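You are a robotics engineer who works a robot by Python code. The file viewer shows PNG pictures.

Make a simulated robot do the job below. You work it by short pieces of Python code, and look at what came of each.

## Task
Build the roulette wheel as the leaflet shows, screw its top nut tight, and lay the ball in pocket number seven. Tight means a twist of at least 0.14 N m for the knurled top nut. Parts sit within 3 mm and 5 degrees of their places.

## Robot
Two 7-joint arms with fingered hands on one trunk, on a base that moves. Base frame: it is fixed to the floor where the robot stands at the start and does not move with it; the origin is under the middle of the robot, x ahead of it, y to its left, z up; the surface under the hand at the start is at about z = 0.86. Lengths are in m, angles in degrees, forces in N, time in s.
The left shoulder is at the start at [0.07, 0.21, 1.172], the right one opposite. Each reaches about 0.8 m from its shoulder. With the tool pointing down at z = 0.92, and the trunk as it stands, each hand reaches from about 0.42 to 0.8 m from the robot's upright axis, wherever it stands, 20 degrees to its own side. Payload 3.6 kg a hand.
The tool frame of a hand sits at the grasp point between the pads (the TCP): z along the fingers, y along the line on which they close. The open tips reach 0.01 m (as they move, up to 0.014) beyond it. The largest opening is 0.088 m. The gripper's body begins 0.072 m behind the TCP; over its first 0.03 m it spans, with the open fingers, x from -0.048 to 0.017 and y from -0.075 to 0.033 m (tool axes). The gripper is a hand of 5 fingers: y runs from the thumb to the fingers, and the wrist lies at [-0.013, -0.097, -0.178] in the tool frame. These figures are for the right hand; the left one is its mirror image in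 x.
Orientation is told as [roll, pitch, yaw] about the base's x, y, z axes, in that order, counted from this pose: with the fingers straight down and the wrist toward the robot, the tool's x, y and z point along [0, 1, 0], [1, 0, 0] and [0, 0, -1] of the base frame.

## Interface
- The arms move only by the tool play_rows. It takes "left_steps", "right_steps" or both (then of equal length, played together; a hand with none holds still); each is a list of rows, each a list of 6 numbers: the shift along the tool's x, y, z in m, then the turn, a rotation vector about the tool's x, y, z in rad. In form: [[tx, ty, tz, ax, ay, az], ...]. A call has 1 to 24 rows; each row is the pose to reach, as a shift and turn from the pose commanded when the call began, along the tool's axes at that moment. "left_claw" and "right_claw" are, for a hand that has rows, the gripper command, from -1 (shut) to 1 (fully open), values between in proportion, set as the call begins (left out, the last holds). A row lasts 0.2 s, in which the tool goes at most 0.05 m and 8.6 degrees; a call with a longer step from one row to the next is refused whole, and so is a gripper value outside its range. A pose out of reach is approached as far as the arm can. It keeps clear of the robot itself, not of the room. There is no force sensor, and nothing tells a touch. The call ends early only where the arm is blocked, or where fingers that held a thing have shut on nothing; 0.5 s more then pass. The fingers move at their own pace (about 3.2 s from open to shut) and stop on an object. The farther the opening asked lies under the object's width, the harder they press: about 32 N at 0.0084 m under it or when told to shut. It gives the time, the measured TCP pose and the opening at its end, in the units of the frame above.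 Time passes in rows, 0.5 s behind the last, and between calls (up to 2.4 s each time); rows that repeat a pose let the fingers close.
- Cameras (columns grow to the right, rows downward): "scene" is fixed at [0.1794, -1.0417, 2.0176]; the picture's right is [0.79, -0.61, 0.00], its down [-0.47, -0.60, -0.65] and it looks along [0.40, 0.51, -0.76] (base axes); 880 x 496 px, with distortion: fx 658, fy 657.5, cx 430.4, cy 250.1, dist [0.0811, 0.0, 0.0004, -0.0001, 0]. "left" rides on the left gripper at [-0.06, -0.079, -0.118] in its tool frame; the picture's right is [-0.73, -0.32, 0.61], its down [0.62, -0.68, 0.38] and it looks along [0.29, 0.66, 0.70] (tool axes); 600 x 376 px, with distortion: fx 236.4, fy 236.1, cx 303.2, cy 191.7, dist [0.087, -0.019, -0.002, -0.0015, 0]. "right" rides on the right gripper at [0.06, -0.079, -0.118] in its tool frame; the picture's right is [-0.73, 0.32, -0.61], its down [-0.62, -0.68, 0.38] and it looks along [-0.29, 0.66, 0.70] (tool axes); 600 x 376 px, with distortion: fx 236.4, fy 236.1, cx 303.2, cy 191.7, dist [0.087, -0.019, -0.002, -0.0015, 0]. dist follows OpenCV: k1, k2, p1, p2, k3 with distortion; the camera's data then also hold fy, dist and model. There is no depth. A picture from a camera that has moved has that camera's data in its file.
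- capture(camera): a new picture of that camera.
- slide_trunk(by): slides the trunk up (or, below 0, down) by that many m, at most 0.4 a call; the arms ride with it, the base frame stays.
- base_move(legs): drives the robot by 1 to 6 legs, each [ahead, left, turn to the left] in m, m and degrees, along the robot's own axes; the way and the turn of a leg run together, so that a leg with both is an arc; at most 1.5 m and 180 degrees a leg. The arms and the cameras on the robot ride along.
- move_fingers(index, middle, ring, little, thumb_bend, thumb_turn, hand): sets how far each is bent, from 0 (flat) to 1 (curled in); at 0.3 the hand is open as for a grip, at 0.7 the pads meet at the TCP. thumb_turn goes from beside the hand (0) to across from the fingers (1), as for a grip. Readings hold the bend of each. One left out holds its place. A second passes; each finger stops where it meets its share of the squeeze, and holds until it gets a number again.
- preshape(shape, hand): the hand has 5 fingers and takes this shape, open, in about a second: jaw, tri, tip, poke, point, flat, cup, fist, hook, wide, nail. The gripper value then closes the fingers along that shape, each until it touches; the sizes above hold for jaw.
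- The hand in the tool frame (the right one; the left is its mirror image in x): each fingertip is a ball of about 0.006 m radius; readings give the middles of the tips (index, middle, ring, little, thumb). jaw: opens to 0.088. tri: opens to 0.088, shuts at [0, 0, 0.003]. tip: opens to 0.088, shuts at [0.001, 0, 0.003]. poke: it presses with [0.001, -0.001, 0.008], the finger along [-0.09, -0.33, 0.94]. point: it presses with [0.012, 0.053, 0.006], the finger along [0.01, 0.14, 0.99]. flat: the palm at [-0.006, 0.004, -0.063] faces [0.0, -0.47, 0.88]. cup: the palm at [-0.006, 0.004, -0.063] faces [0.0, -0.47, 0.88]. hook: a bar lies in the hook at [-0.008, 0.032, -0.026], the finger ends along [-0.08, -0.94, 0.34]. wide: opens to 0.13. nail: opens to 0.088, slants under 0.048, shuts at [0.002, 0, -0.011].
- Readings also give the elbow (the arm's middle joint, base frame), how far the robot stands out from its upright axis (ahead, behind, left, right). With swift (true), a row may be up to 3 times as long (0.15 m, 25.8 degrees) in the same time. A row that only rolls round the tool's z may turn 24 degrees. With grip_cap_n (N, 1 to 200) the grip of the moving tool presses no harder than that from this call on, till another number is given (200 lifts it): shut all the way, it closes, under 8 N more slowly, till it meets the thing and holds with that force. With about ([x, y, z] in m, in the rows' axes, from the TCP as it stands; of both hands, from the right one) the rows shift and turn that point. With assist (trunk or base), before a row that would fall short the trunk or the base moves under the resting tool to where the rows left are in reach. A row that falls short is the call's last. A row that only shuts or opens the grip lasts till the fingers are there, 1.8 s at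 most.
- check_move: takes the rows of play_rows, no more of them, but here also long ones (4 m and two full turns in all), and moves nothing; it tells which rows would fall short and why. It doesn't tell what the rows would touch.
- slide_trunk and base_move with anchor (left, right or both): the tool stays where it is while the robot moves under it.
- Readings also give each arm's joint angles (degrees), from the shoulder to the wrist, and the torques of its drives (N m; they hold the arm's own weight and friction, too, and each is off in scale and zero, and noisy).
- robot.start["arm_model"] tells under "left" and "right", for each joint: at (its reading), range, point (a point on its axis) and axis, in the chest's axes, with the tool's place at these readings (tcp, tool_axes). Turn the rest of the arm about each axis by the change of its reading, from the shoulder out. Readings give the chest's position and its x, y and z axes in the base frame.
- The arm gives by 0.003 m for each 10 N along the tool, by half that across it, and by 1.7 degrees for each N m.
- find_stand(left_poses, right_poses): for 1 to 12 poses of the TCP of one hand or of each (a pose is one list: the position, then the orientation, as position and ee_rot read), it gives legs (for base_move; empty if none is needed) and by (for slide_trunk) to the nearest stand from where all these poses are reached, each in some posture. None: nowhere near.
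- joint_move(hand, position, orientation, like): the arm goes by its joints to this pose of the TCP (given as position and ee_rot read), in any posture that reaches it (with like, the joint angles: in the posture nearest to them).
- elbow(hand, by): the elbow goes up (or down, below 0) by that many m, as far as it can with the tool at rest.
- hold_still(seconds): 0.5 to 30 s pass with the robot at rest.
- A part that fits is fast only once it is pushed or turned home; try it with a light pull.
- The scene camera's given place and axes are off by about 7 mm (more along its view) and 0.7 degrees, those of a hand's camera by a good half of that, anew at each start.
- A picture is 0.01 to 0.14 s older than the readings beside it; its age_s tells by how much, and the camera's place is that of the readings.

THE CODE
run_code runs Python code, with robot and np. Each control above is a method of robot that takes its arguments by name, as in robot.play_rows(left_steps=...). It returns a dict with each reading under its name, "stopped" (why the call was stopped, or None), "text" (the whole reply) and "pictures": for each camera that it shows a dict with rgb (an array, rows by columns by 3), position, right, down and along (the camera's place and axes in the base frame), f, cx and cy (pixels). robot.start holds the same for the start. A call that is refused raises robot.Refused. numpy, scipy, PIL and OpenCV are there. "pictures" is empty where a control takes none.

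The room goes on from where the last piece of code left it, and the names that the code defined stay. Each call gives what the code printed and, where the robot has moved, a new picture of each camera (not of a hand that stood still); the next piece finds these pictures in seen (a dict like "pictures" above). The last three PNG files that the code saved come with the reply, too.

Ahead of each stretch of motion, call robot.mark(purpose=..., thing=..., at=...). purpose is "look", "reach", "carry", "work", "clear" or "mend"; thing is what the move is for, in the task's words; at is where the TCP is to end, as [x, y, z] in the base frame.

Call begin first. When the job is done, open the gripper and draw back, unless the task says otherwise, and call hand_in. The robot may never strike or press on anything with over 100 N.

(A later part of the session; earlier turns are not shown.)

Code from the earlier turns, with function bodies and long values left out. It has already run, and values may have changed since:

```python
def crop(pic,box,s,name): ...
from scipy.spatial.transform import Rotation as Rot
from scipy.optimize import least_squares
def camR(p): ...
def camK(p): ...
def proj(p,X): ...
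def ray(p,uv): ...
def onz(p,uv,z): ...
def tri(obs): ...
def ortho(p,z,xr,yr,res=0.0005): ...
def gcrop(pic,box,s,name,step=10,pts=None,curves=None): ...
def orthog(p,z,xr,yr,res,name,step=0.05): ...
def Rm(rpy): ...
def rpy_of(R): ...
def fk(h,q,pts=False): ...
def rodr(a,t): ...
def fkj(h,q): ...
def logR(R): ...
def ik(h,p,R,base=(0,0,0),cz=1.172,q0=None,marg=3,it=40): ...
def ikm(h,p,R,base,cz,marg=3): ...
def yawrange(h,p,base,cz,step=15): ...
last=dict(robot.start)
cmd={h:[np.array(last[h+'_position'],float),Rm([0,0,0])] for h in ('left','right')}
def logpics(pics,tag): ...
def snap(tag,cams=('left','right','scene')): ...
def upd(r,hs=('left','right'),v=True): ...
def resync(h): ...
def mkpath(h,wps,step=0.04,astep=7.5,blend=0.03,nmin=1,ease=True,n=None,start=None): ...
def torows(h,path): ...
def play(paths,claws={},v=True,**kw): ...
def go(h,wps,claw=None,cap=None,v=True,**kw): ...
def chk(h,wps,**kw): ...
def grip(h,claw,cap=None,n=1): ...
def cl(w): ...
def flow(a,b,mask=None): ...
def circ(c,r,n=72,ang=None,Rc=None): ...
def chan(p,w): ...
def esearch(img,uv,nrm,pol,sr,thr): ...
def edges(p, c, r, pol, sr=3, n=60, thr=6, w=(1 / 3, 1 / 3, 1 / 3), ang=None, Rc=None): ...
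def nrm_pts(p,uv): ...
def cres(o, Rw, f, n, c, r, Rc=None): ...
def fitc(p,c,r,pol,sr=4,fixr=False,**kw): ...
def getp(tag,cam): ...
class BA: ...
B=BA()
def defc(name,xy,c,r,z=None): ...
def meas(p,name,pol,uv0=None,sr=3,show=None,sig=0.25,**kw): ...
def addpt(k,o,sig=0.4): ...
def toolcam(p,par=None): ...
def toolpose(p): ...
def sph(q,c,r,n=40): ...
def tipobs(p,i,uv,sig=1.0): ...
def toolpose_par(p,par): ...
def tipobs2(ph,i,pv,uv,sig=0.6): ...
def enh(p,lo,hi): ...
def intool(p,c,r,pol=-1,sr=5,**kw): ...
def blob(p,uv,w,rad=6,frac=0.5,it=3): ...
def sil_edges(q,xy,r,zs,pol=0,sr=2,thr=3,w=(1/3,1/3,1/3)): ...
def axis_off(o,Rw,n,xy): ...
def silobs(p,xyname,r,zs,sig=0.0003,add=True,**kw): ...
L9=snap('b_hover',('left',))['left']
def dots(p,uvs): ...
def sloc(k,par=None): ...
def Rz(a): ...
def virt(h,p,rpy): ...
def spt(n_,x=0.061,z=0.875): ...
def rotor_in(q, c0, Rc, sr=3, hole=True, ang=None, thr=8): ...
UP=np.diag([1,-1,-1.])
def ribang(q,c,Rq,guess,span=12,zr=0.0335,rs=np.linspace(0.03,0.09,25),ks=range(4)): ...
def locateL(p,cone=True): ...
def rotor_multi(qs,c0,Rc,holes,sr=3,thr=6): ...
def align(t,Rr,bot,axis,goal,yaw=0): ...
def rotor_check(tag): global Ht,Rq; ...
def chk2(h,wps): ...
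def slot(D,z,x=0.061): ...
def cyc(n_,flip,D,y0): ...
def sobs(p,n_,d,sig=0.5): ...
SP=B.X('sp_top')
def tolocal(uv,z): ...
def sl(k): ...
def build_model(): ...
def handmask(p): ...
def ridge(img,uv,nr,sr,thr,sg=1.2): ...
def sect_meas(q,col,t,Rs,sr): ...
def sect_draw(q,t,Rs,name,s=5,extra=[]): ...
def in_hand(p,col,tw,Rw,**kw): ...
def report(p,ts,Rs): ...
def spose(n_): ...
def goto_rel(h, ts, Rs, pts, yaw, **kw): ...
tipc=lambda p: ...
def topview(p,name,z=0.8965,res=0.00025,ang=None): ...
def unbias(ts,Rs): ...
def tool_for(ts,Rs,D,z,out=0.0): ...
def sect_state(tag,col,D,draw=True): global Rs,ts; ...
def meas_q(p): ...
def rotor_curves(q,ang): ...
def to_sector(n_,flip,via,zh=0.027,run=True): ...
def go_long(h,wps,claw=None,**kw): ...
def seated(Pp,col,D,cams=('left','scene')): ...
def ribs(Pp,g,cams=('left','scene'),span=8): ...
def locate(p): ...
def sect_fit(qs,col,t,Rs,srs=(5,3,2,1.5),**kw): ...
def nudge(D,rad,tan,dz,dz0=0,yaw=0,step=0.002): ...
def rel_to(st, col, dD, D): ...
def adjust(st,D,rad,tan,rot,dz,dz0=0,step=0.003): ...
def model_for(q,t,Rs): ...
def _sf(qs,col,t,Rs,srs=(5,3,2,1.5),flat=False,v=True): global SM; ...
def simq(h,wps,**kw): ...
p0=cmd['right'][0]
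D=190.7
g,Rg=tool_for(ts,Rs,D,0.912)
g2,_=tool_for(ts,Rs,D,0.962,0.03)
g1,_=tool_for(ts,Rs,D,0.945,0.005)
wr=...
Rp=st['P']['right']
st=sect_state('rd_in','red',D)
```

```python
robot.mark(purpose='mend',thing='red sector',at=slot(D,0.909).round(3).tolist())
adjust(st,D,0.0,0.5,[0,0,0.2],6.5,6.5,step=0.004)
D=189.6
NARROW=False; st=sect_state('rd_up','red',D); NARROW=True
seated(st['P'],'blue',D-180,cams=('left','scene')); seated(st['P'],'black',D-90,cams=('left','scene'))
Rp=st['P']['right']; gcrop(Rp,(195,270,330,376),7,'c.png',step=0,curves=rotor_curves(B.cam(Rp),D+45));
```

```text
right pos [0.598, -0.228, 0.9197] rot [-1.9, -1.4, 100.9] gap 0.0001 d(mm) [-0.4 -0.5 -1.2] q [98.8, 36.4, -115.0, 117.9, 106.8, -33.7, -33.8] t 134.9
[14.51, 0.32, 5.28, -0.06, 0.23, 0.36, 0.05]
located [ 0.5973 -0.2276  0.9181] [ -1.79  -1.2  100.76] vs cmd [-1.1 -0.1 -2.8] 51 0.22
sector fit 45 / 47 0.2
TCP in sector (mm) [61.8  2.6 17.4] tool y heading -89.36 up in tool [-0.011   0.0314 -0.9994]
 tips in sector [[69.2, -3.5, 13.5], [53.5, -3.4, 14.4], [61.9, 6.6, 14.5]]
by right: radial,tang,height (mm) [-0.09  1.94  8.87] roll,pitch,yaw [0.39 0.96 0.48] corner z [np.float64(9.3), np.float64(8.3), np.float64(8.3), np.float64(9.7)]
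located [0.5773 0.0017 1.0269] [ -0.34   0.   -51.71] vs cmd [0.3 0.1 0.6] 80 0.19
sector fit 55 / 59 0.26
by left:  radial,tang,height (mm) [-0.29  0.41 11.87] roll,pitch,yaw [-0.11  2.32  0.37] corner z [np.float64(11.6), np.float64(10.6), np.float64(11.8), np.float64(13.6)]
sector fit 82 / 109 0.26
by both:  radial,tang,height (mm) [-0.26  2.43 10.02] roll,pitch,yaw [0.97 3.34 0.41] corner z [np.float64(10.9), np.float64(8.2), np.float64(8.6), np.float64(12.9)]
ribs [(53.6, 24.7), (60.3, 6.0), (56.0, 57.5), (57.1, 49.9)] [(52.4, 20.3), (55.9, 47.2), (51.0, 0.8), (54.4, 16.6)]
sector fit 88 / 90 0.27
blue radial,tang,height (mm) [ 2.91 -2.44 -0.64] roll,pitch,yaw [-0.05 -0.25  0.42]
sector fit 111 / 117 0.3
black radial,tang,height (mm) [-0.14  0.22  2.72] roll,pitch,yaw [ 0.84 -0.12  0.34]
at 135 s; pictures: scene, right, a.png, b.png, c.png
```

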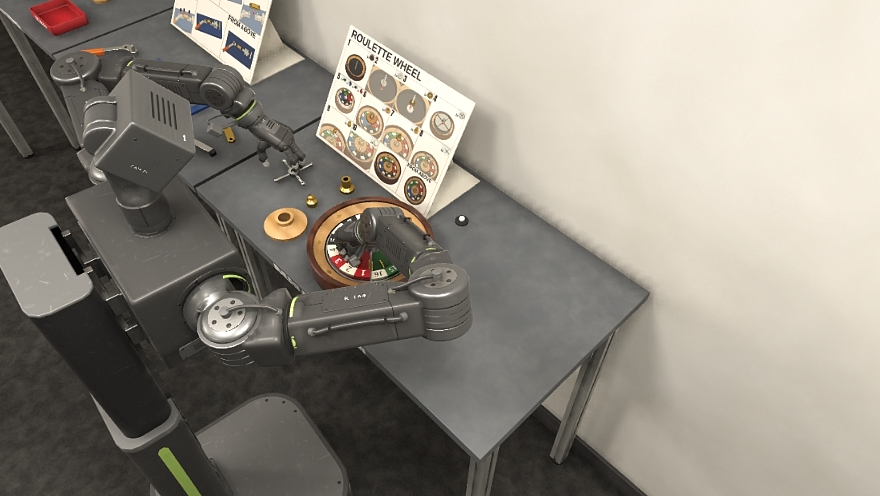

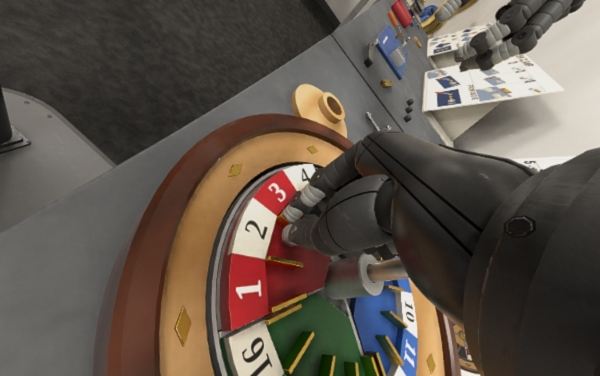

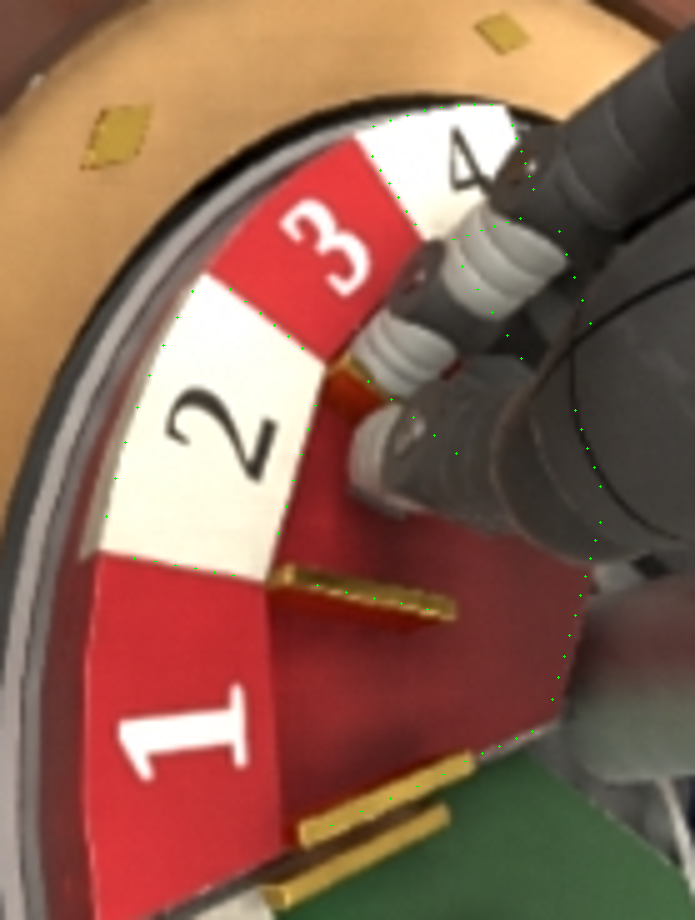

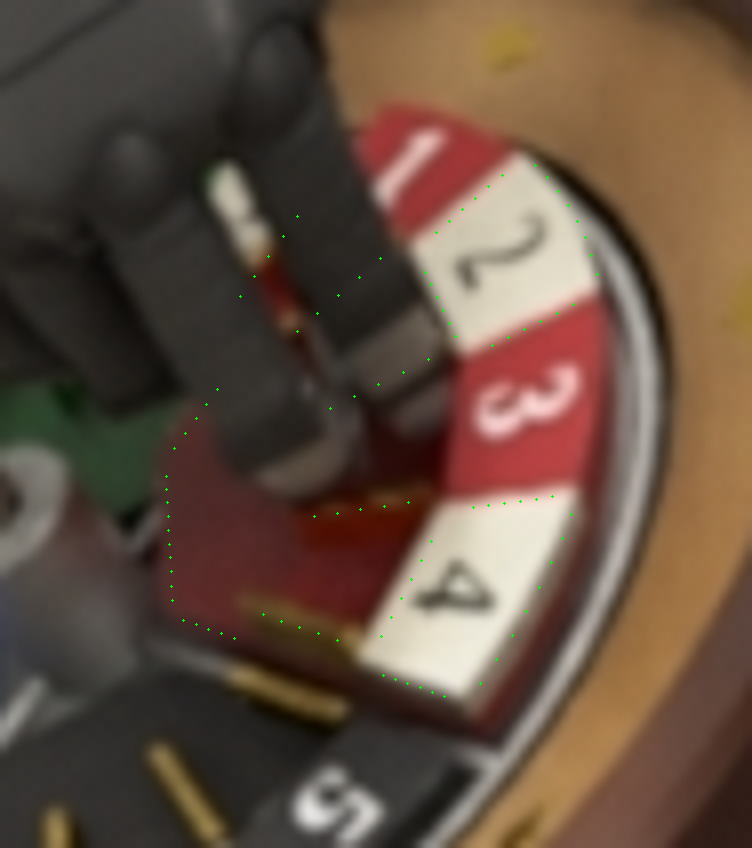

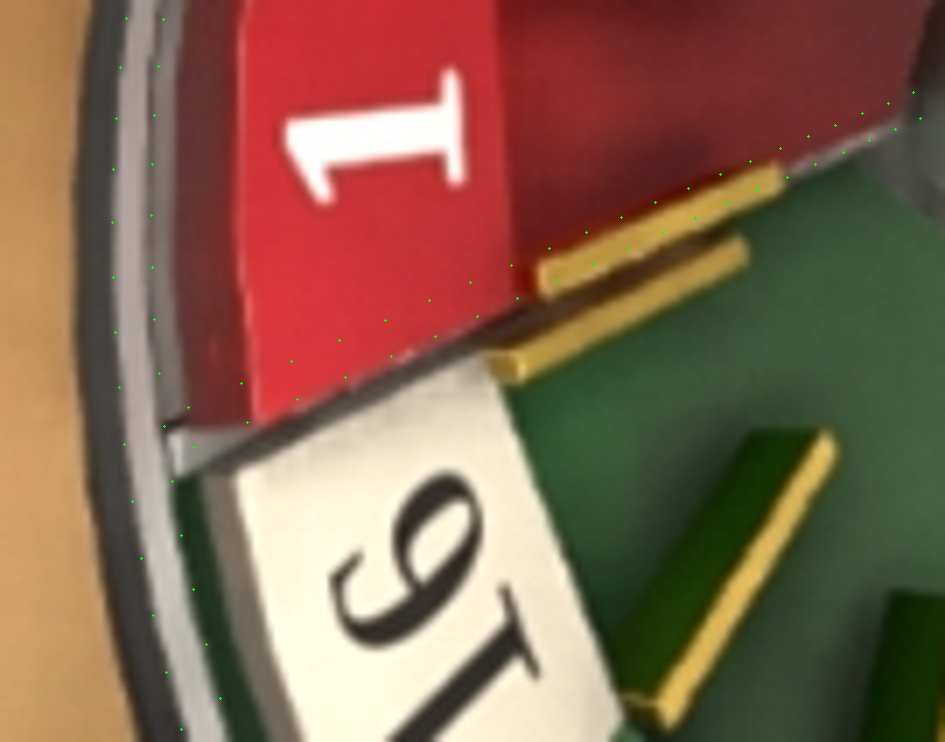

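```python
D=190.4
adjust(st,D,0.5,0.2,[-0.3,-1.0,0.6],-7.2,-0.5,step=0.004)
st=sect_state('rd_in2','red',D)
```

```text
right pos [0.5994, -0.2284, 0.9127] rot [-1.0, -1.3, 101.4] gap 0.0001 d(mm) [ 1.1 -0.6 -1. ] q [97.3, 36.0, -114.4, 116.5, 108.0, -34.7, -35.7] t 136.1
[12.97, -0.48, 4.27, -0.42, 0.11, 0.09, -0.03]
located [ 0.5979 -0.2273  0.9127] [ -0.44  -1.28 101.28] vs cmd [-0.4  0.5 -0.9] 37 0.26
sector fit 46 / 48 0.22
TCP in sector (mm) [61.9  3.1 17.8] tool y heading -89.12 up in tool [ 0.0179  0.059  -0.9981]
 tips in sector [[69.5, -4.5, 14.8], [53.7, -4.3, 15.1], [62.0, 7.0, 14.7]]
by right: radial,tang,height (mm) [-0.87  0.85  3.03] roll,pitch,yaw [ 1.88  1.3  -0.06] corner z [np.float64(5.1), np.float64(2.3), np.float64(0.7), np.float64(4.6)]
located [0.5769 0.0019 1.027 ] [ -0.32  -0.07 -51.7 ] vs cmd [-0.2  0.3  0.7] 77 0.2
sector fit 56 / 61 0.24
by left:  radial,tang,height (mm) [-1.68  2.41  4.11] roll,pitch,yaw [ 2.07  2.97 -0.19] corner z [np.float64(6.3), np.float64(2.5), np.float64(1.5), np.float64(7.0)]
sector fit 84 / 107 0.26
by both:  radial,tang,height (mm) [-0.76  1.71  4.57] roll,pitch,yaw [ 2.62  3.27 -0.26] corner z [np.float64(7.4), np.float64(2.8), np.float64(1.3), np.float64(7.9)]
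ribs [(55.5, 48.3), (57.6, 5.5), (55.3, 71.4), (57.2, 41.2)] [(51.2, 20.5), (55.8, 42.5), (52.0, 0.4), (54.8, 22.1)]
at 136 s; pictures: scene, right, a.png, b.png
```

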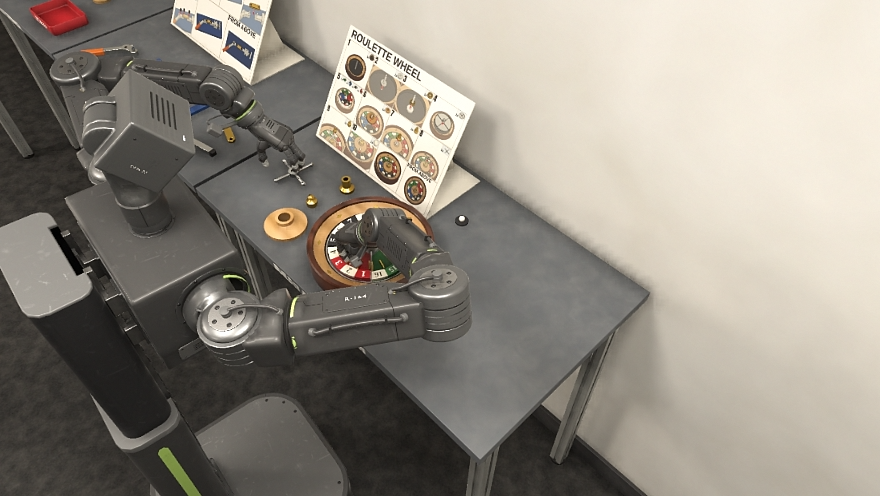

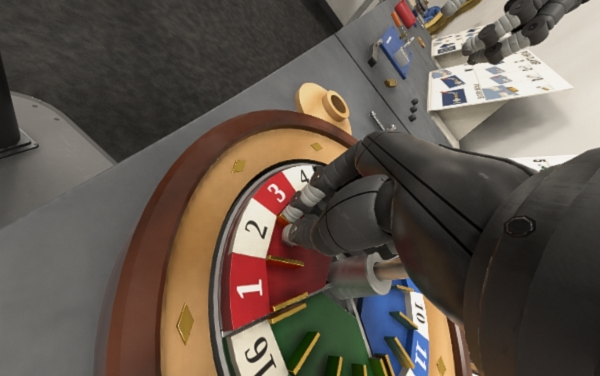

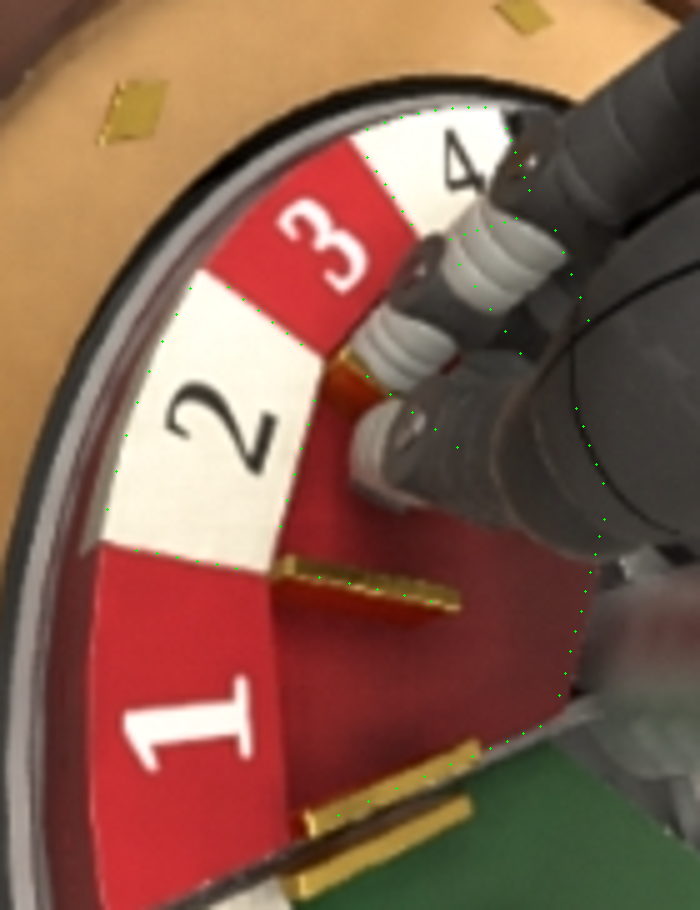

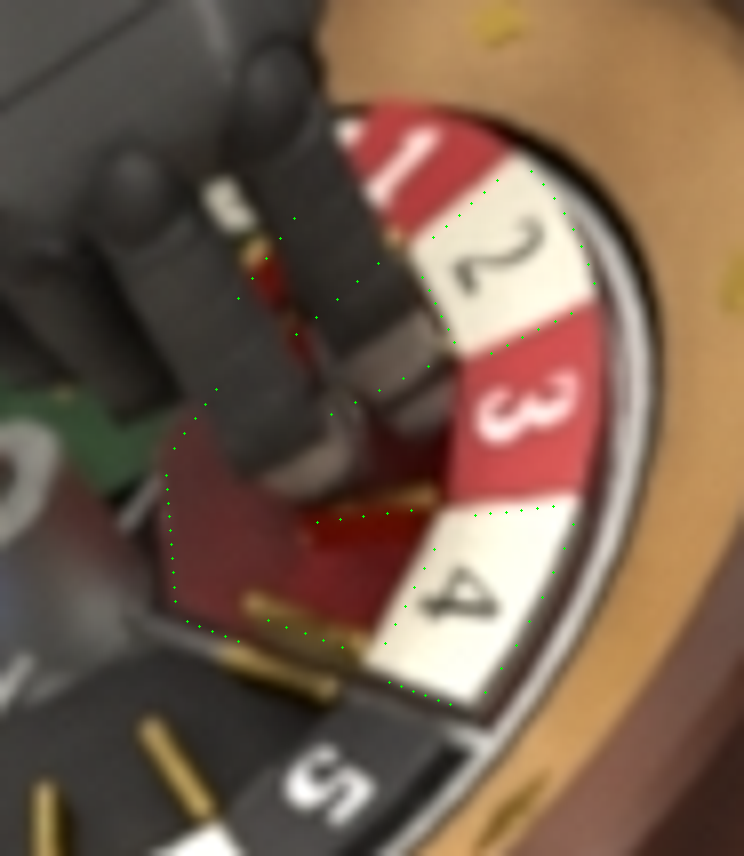

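```python
p=cmd['right'][0]+[0,0,0.0035]; p2=p+Rz(np.radians(D))@np.array([1.4,-0.9,0])*1e-3+[0,0,0.0015]
go('right',[(p,None),(p2,None)],step=0.003,blend=0.0005); print(last['right_joint torques'])
NARROW=False; st=sect_state('rd_up2','red',D); NARROW=True
seated(st['P'],'black',D-90,cams=('left','scene'))
Rp=st['P']['right']; gcrop(Rp,(195,270,330,376),7,'c.png',step=0,curves=rotor_curves(B.cam(Rp),D+45));
```

```text
right pos [0.5975, -0.2264, 0.9164] rot [-0.9, -1.3, 101.4] gap 0.0001 d(mm) [ 0.8  0.7 -2.3] q [97.7, 36.0, -114.3, 116.9, 107.9, -34.8, -35.1] t 136.8
[15.68, 0.01, 5.25, 0.8, 0.19, 0.49, 0.05]
located [ 0.5969 -0.2259  0.9149] [ -0.89  -0.97 101.26] vs cmd [ 0.2  1.2 -3.7] 47 0.23
sector fit 45 / 48 0.22
TCP in sector (mm) [61.7  2.8 17.4] tool y heading -89.24 up in tool [ 0.0109  0.0413 -0.9991]
 tips in sector [[69.4, -4.8, 14.3], [54.8, -3.0, 14.6], [61.9, 6.7, 14.4]]
by right: radial,tang,height (mm) [-0.   -0.57  5.66] roll,pitch,yaw [1.18 1.33 0.06] corner z [np.float64(6.9), np.float64(4.9), np.float64(4.2), np.float64(7.1)]
located [0.5773 0.0018 1.0267] [ -0.31  -0.03 -51.73] vs cmd [0.3 0.2 0.4] 84 0.19
sector fit 51 / 60 0.27
by left:  radial,tang,height (mm) [ 0.71 -4.07 10.95] roll,pitch,yaw [ 0.01  1.75 -0.17] corner z [np.float64(10.8), np.float64(10.0), np.float64(10.8), np.float64(12.3)]
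sector fit 79 / 108 0.26
by both:  radial,tang,height (mm) [0.07 0.24 7.05] roll,pitch,yaw [ 1.92  3.09 -0.03] corner z [np.float64(9.0), np.float64(5.4), np.float64(4.6), np.float64(10.0)]
ribs [(55.8, 43.3), (54.4, 5.8), (54.2, 61.4), (57.2, 64.0)] [(51.7, 20.4), (55.6, 40.4), (61.0, 0.4), (55.3, 19.9)]
sector fit 106 / 122 0.27
black radial,tang,height (mm) [-0.28 -1.29  2.44] roll,pitch,yaw [ 0.78 -0.94 -0.69]
at 137 s; pictures: scene, a.png, b.png, c.png
```

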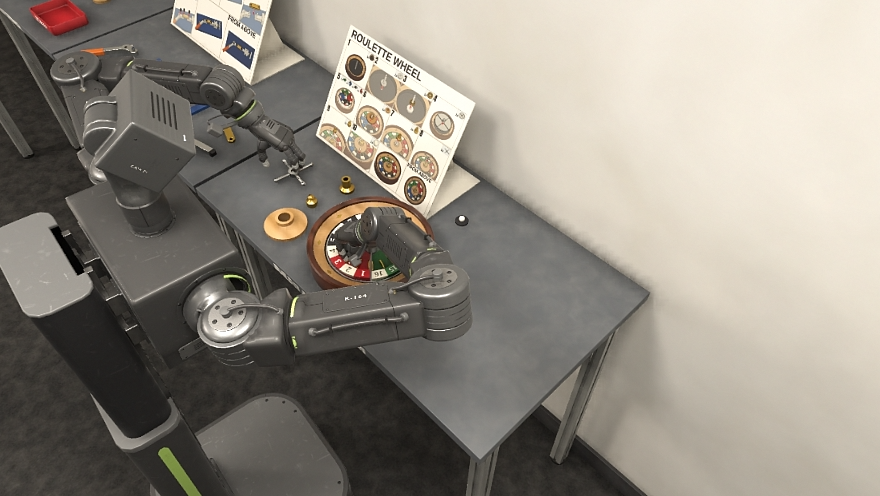

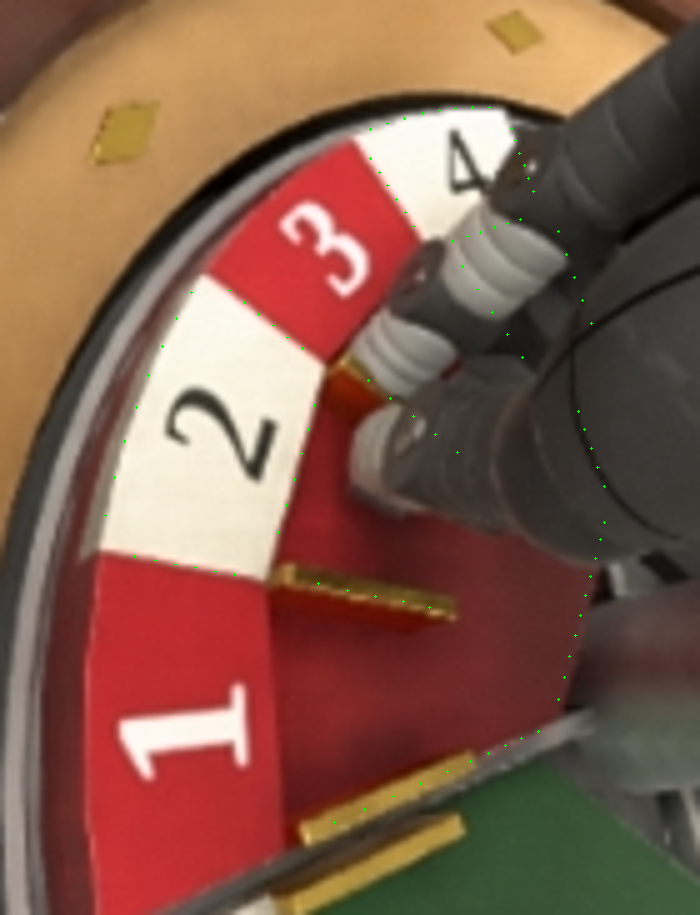

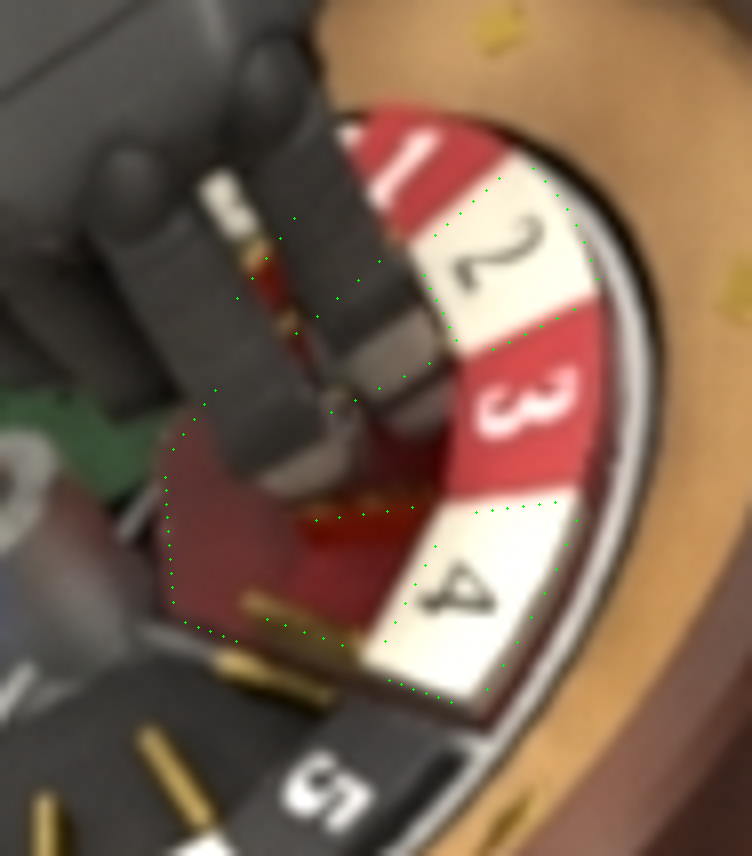

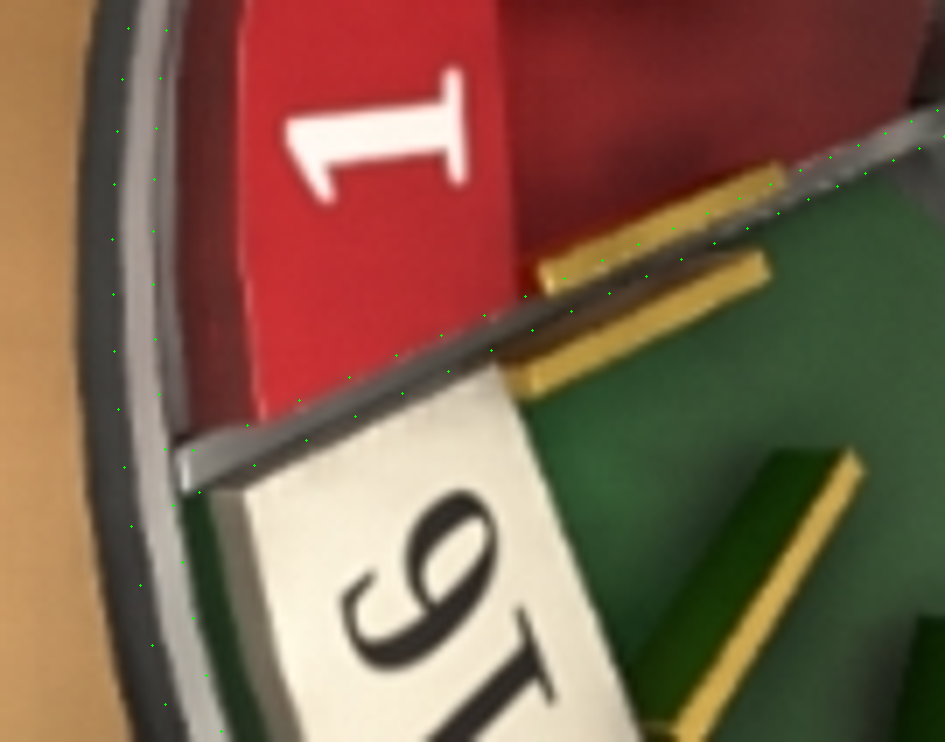

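```python
robot.mark(purpose='carry',thing='red sector',at=slot(D,0.909).round(3).tolist())
nudge(D,0.5,-0.1,-5.5,-1.0,step=0.003)
st=sect_state('rd_in3','red',D)
```

```text
right pos [0.5958, -0.2277, 0.9116] rot [-0.9, -1.5, 101.4] gap 0.0001 d(mm) [-0.4 -0.6 -1.6] q [97.2, 36.0, -114.6, 117.0, 107.2, -34.3, -34.8] t 137.8
[14.13, 0.39, 4.34, 2.04, 0.39, 0.16, 0.14]
located [ 0.5959 -0.2264  0.9106] [ -0.7   -1.28 101.18] vs cmd [-0.4  0.8 -2.5] 40 0.14
sector fit 45 / 47 0.25
TCP in sector (mm) [62.3  2.7 17.1] tool y heading -89.49 up in tool [-0.0171  0.0239 -0.9996]
 tips in sector [[69.1, -2.9, 13.3], [54.3, -4.8, 14.7], [61.2, 5.9, 13.6]]
by right: radial,tang,height (mm) [ 1.08 -0.61  1.72] roll,pitch,yaw [-0.11 -0.48  0.28] corner z [np.float64(1.6), np.float64(2.0), np.float64(1.9), np.float64(1.3)]
located [0.5774 0.0018 1.0267] [ -0.32   0.01 -51.71] vs cmd [0.4 0.2 0.4] 89 0.22
sector fit 58 / 64 0.19
by left:  radial,tang,height (mm) [0.17 0.81 2.16] roll,pitch,yaw [-0.23  0.97  0.05] corner z [np.float64(1.8), np.float64(1.6), np.float64(2.3), np.float64(2.8)]
sector fit 86 / 107 0.27
by both:  radial,tang,height (mm) [ 1.15 -0.01  2.81] roll,pitch,yaw [0.54 1.09 0.23] corner z [np.float64(3.4), np.float64(2.2), np.float64(2.1), np.float64(3.8)]
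ribs [(55.9, 19.8), (61.0, 4.7), (53.1, 33.9), (56.7, 47.4)] [(52.4, 20.8), (55.8, 44.9), (56.1, 0.9), (55.3, 22.3)]
at 138 s; pictures: scene, right, a.png, b.png
```

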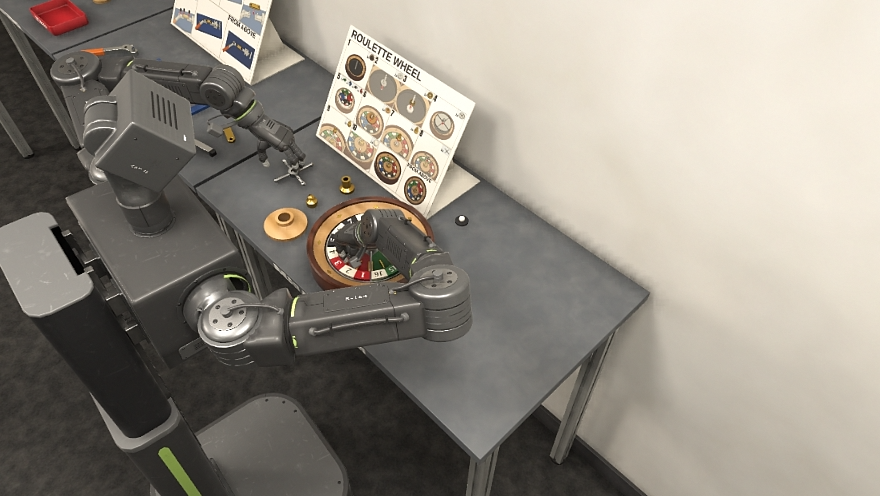

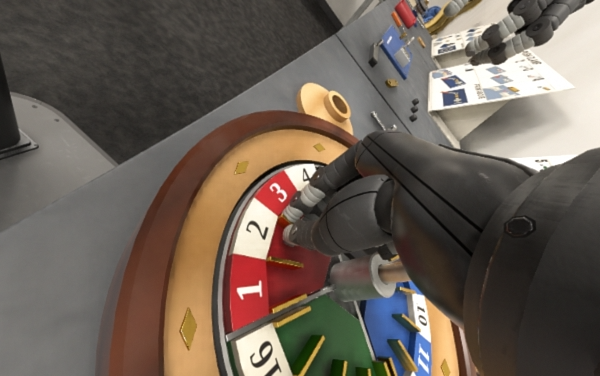

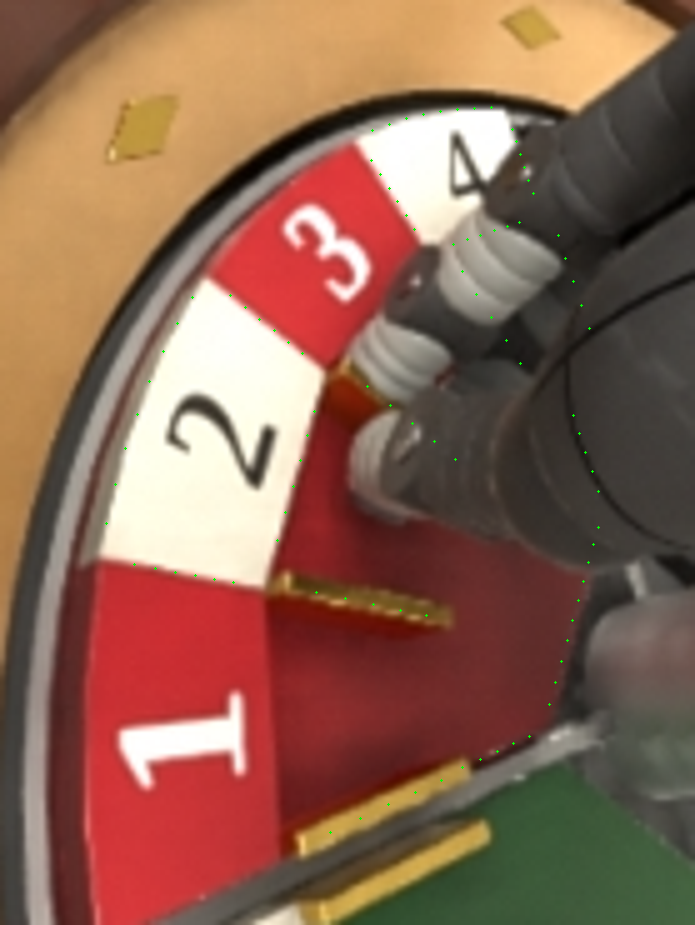

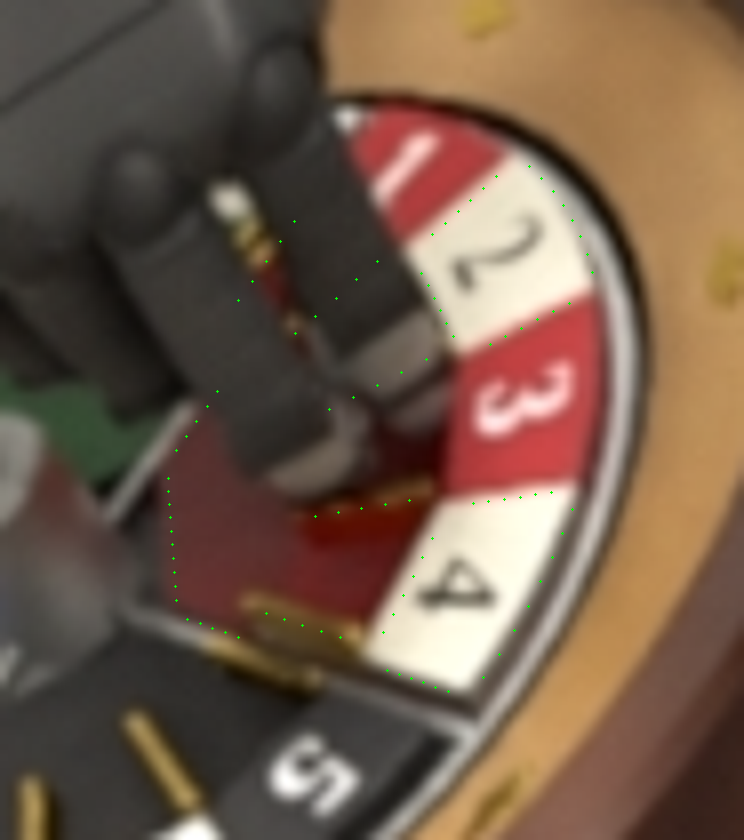

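```python
robot.mark(purpose='clear',thing='red sector',at=[0.72,-0.42,1.0])
grip('right',cl(0.013))
Pp=snap('rd_rel'); t,Rr=locate(Pp['right']); cmd['right']=[t,Rr]
Lp=Pp['left']; B.pic(Lp); meas_q(Lp); cmd['left']=list(locate(Lp))
C=B.X('ci'); print(C,B.C('co'))
q=B.cam(L9); c,r,uv,sd=fitc(q,C,0.0203,0,1.5,thr=4); print(c,r,len(uv),sd); RCOL=r
gcrop(L9,(255,70,355,175),9,'a.png',step=0,curves=[proj(q,circ(C-[0,0,d],r,48)) for d in(0,0.008)]+[proj(q,circ([C[0],C[1],0.859],0.05,72))])
wr=[(t+[0,0,0.03],None),(t+[-0.008,-0.003,0.075],[0,0,100]),([0.62,-0.35,1.0],[0,0,92]),([0.72,-0.42,1.0],[0,0,85])]
wl=[(C+[0,0,0.07],[0,0,-55]),(C+[0,0,0.022],None)]
chk('right',wr,blend=0.03);chk('left',wl+[(C,None)]);simq('left',wl+[(C,None)]);
```

```text
right pos [0.5961, -0.2268, 0.9119] rot [-1.0, -1.6, 101.3] gap 0.0145 d(mm) [-0.1  0.3 -1.3] q [97.2, 36.1, -114.6, 117.0, 107.2, -34.2, -34.8] t 139.5
located [ 0.5959 -0.2265  0.9114] [ -0.84  -1.46 101.12] vs cmd [-0.3  0.7 -1.7] 44 0.2
located [0.5772 0.002  1.0266] [ -0.32  -0.04 -51.69] vs cmd [0.2 0.4 0.3] 90 0.2
[ 0.5525 -0.0091  0.8887] (array([ 0.5525, -0.0091,  0.8675]), np.float64(0.05037855675258212))
[ 0.5525 -0.0093  0.8887] 0.02136673108866238 54 0.1610676606174354
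every row is in reach
right fingertips at the last pose, as now bent (base frame): [[0.715, -0.409, 0.996], [0.729, -0.409, 0.996], [0.741, -0.429, 1.046], [0.75, -0.431, 1.051], [0.72, -0.432, 0.997]]
every row is in reach
left fingertips at the last pose, as now bent (base frame): [[0.568, -0.042, 0.888], [0.581, -0.034, 0.888], [0.569, 0.006, 0.938], [0.577, 0.012, 0.943], [0.535, 0.018, 0.888]]
end q [  88.   86. -115.  140.   68.  -37.    3.] max err 0.1 elbow z min 1.159 elbow end [0.33 0.29 1.16]
at 139 s; pictures: scene, right, a.png
```

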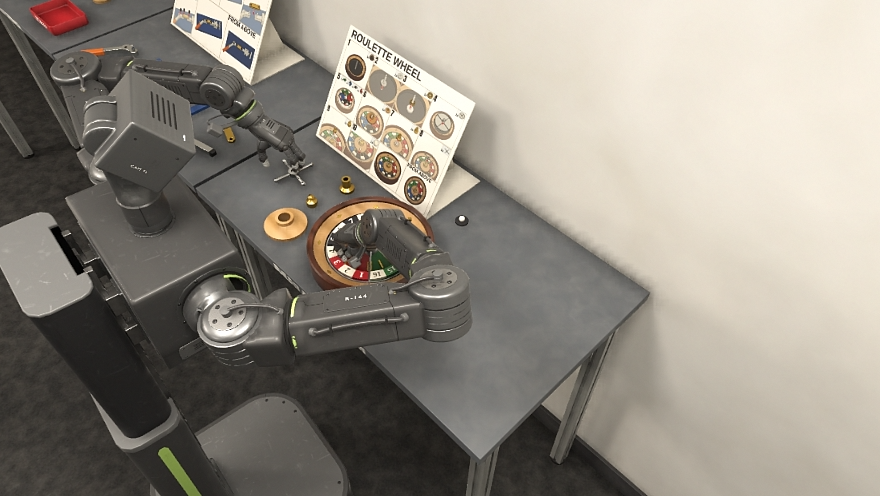

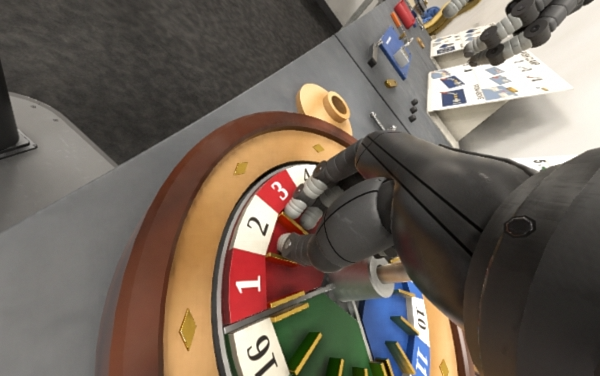

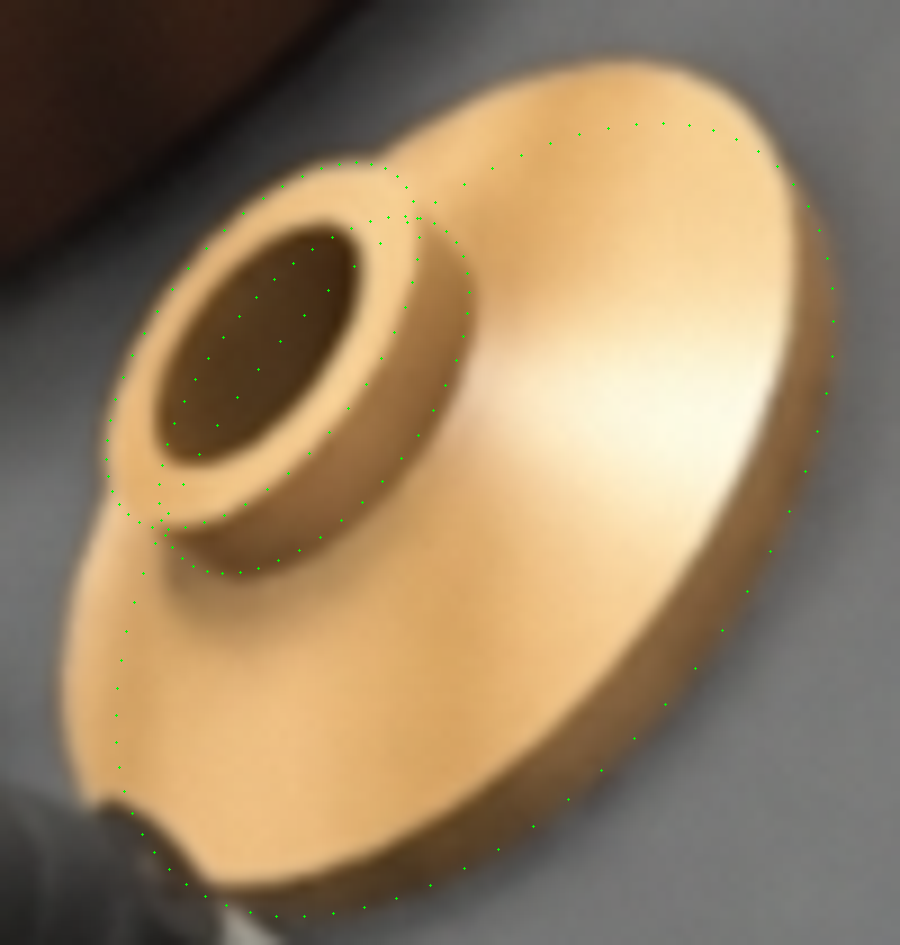

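```python
robot.mark(purpose='reach',thing='wooden cone',at=C.round(3).tolist())
play({'right':mkpath('right',wr,blend=0.03,step=0.035),'left':mkpath('left',wl,step=0.02)})
P34=snap('c_hover'); L34,R34=P34['left'],P34['right']
def multi_in(q,c0,circs,Rc=None,sr=4,tilt=False,v=True):
    # circs: (depth below top, radius, polarity, channel, thr, ang)
    Rc=UP if Rc is None else Rc; x=np.r_[c0,0,0]; m=handmask(q)
    for s_ in(sr,2,1.25):
        Rq=Rc@Rot.from_rotvec([x[3],x[4],0]).as_matrix(); us=[]
        for d,r_,pol,w,thr in circs:
            u=edges(q,x[:3]-Rq[:,2]*d,r_,pol,s_,n=72 if r_>0.015 else 40,thr=thr,Rc=Rq,w=w)
            us.append(u[m[u[:,1].astype(int),u[:,0].astype(int)]==0] if len(u) else u)
        ns=[nrm_pts(q,u) if len(u) else None for u in us]
        def f(x):
            Rq=Rc@Rot.from_rotvec([x[3],x[4],0]).as_matrix()
            return np.concatenate([cres(q['position'],camR(q),q['f'],n,x[:3]-Rq[:,2]*c[0],c[1],Rq) for n,c in zip(ns,circs) if n is not None]+[x[3:]*(1 if tilt else 1e4)])
        so=least_squares(f,x,loss='cauchy',f_scale=0.3,x_scale=[1e-3]*3+[1e-2 if tilt else 1e-6]*2); x=so.x
    Rq=Rc@Rot.from_rotvec([x[3],x[4],0]).as_matrix(); ok=abs(so.fun[:-2])<0.6
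    if v: print('top (mm)',(x[:3]*1000).round(2),'axis',Rq[:,2],[len(u) for u in us],ok.sum(),so.fun[:-2][ok].std().round(2))
    return x[:3],Rq,np.concatenate(us)[ok]
G3=(1/3,)*3
CONE=[(0,B.C('ci')[1],1,G3,8),(C[2]-B.C('co')[0][2],B.C('co')[1],-1,(1,0,0),8)]
Ct,Cq,uv=multi_in(toolcam(L34),[0,0,0.022],CONE,sr=6)
gcrop(L34,(220,150,420,350),5,'a.png',step=0,curves=[uv]+tipc(L34))
USE_ROTOR=False
B.op(R34,'sp_top',proj(B.cam(R34),SP)[0],3.0); locate(R34)
for n_,dd in(('red',0),('black',-90),('blue',-180),('green',-270)): seated(P34,n_,D+dd,cams=('right','scene'))
topview(P34['scene'],'b.png',0.905);
```

```text
right pos [0.7185, -0.4225, 0.9979] rot [0.1, -0.1, 85.4] gap 0.0142 d(mm) [-1.5 -2.5 -2.1] q [103.9, 57.1, -107.9, 95.8, 127.9, -60.3, -58.1] t 142.2
left pos [0.5548, -0.0098, 0.9128] rot [0.0, -0.1, -55.2] gap 0.057 d(mm) [ 2.3 -0.7  2.1] q [89.7, 87.1, -109.7, 141.5, 73.4, -40.6, 0.9] t 142.2
top (mm) [-1.26 -0.45 24.11] axis [-0. -0. -1.] [40, 62] 102 0.13
located [ 0.7192 -0.421   0.9992] [ 0.11  0.11 85.28] vs cmd [-0.8 -1.  -0.8] 102 0.22
sector fit 163 / 168 0.22
red radial,tang,height (mm) [ 0.99 -1.45  2.28] roll,pitch,yaw [ 0.68 -0.09 -1.14]
sector fit 123 / 129 0.24
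black radial,tang,height (mm) [ 0.15 -1.77  2.17] roll,pitch,yaw [-0.2 -0.1 -1.6]
sector fit 148 / 153 0.2
blue radial,tang,height (mm) [-0.3  -1.02  2.17] roll,pitch,yaw [-0.89 -0.09 -1.55]
sector fit 158 / 162 0.22
green radial,tang,height (mm) [-1.34 -1.81  2.18] roll,pitch,yaw [-0.31 -0.02 -0.73]
at 142 s; pictures: scene, right, left, a.png, b.png
```

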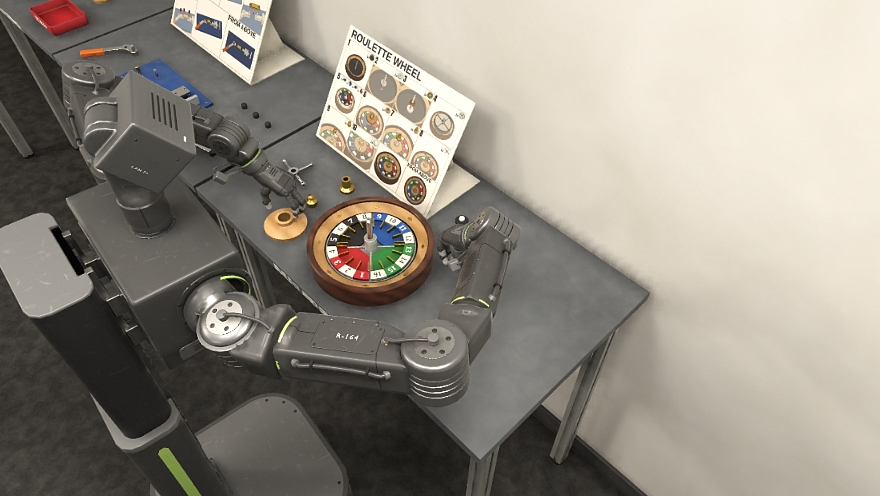

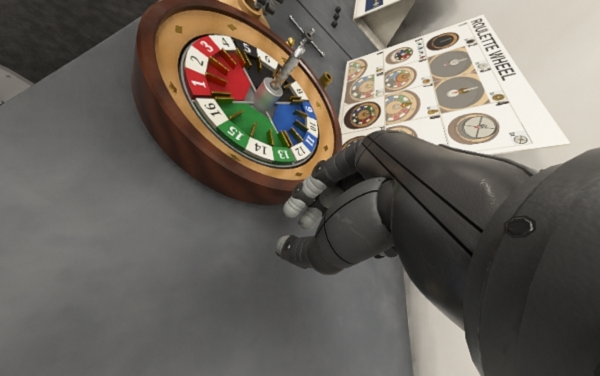

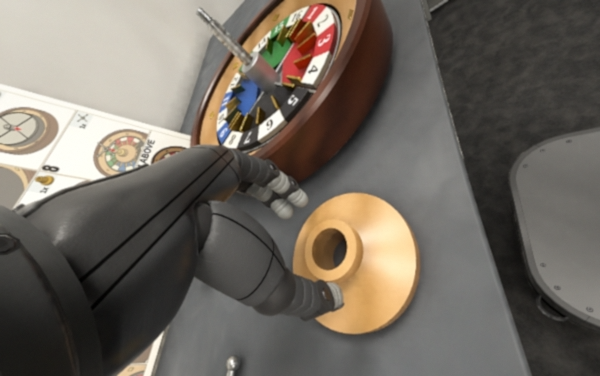

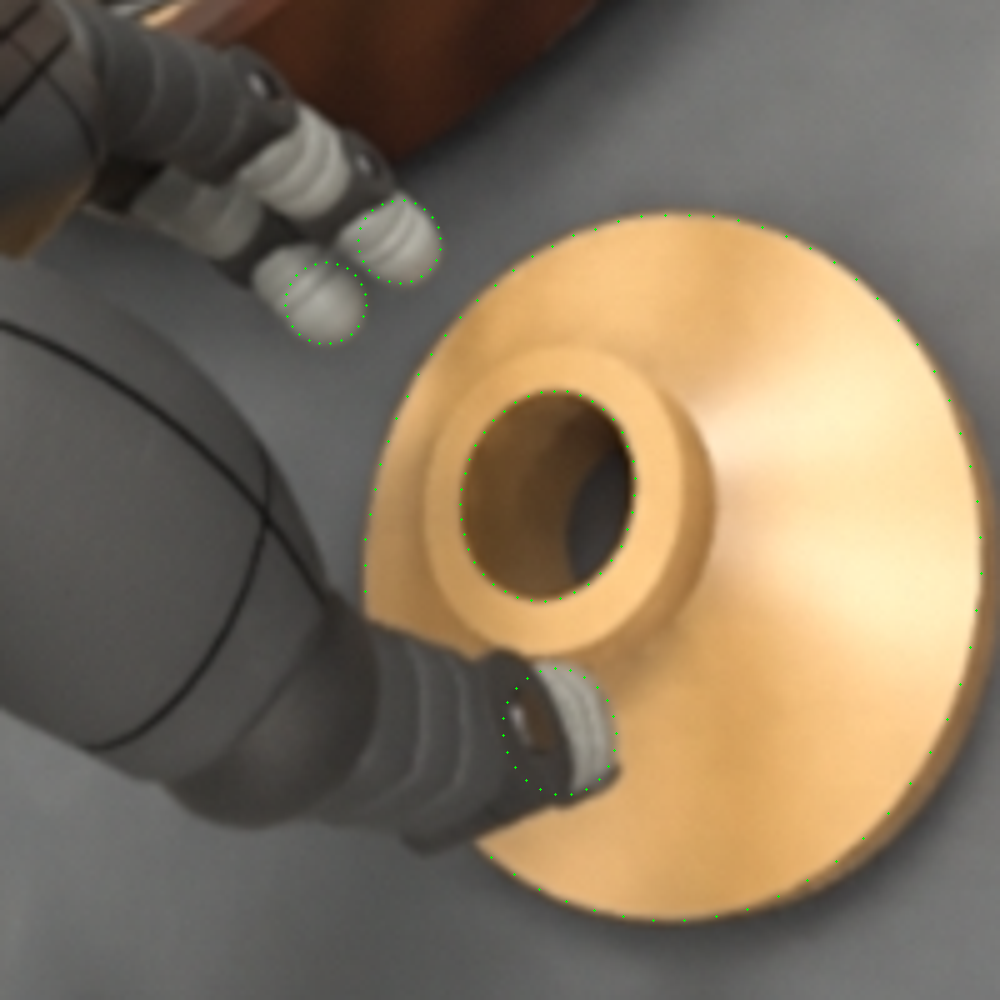

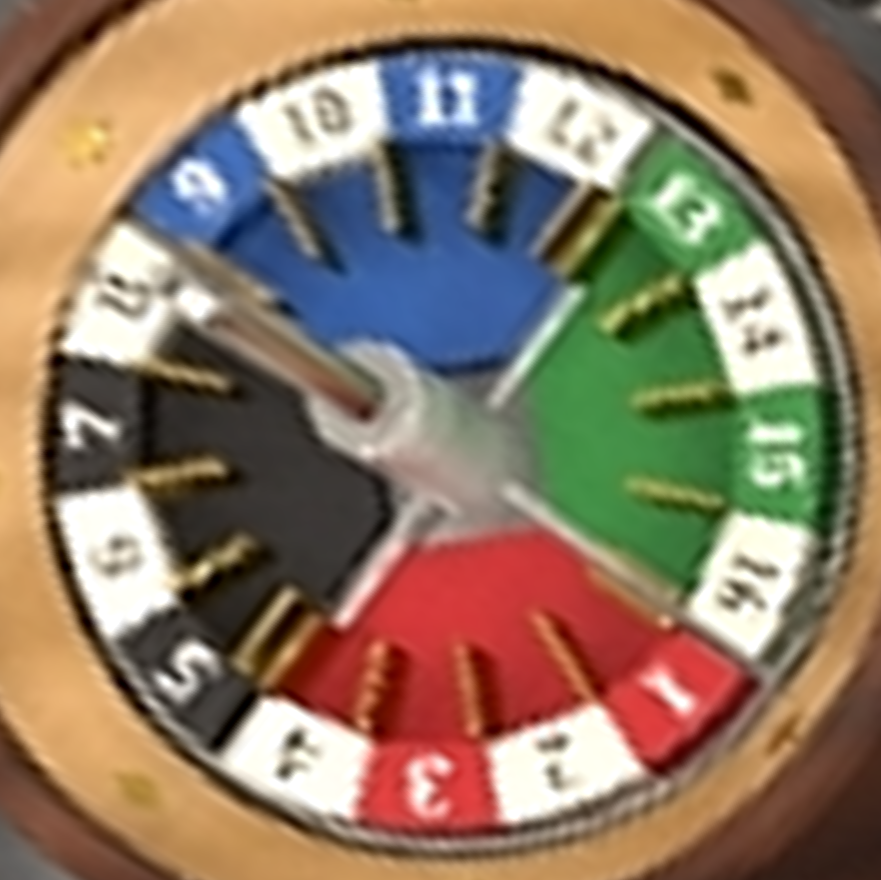

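```python
def down_to(h,ct,want,yaw,pre=0.008,step=0.009,claw=None):
    t,Rr=cmd[h]; Rg=Rm([0,0,yaw]); g=t+Rr@ct-Rg@np.array(want)
    print(last[h+'_joint torques']); r=go(h,[(g+[0,0,pre],Rg),(g,None)],step=step,blend=0.003,claw=claw); print(last[h+'_joint torques']); return r
cmd['left']=list(toolpose(L34))
down_to('left',Ct,[0,-0.001,0.0],-55,pre=0.012)
grip('left',-1,cap=10); print(last['left_fingertips'])
L35=snap('c_grip',('left',))['left']; Ct,Cq,uv=multi_in(toolcam(L35),[0,-0.001,0.0005],CONE,sr=4,tilt=True)
gcrop(L35,(220,150,420,350),4,'a.png',step=0,curves=[uv]+tipc(L35));
```

```text
[5.76, 0.03, 4.33, 1.77, 0.19, 0.51, 0.23]
left pos [0.5535, -0.0113, 0.8896] rot [0.0, -0.1, -55.2] gap 0.057 d(mm) [-0.2 -0.8  1.5] q [86.1, 85.4, -111.6, 140.0, 67.6, -37.0, 3.3] t 143.5
[5.06, -0.43, 4.08, 1.9, 0.06, 0.63, 0.27]
left pos [0.5536, -0.0113, 0.8895] rot [0.0, -0.1, -55.2] gap 0.0344 d(mm) [-0.1 -0.8  1.4] q [86.1, 85.4, -111.7, 140.0, 67.5, -37.0, 3.3] t 145.3
[[-0.0069, 0.0217, 0.0027], [0.007, 0.0218, 0.003], [0.0206, -0.0067, -0.0518], [0.03, -0.0063, -0.0572], [0.0003, -0.026, 0.0027]]
top (mm) [ 0.78 -1.25  0.47] axis [-0.0042 -0.0011 -1.    ] [29, 51] 80 0.16
at 145 s; pictures: scene, left, a.png
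```

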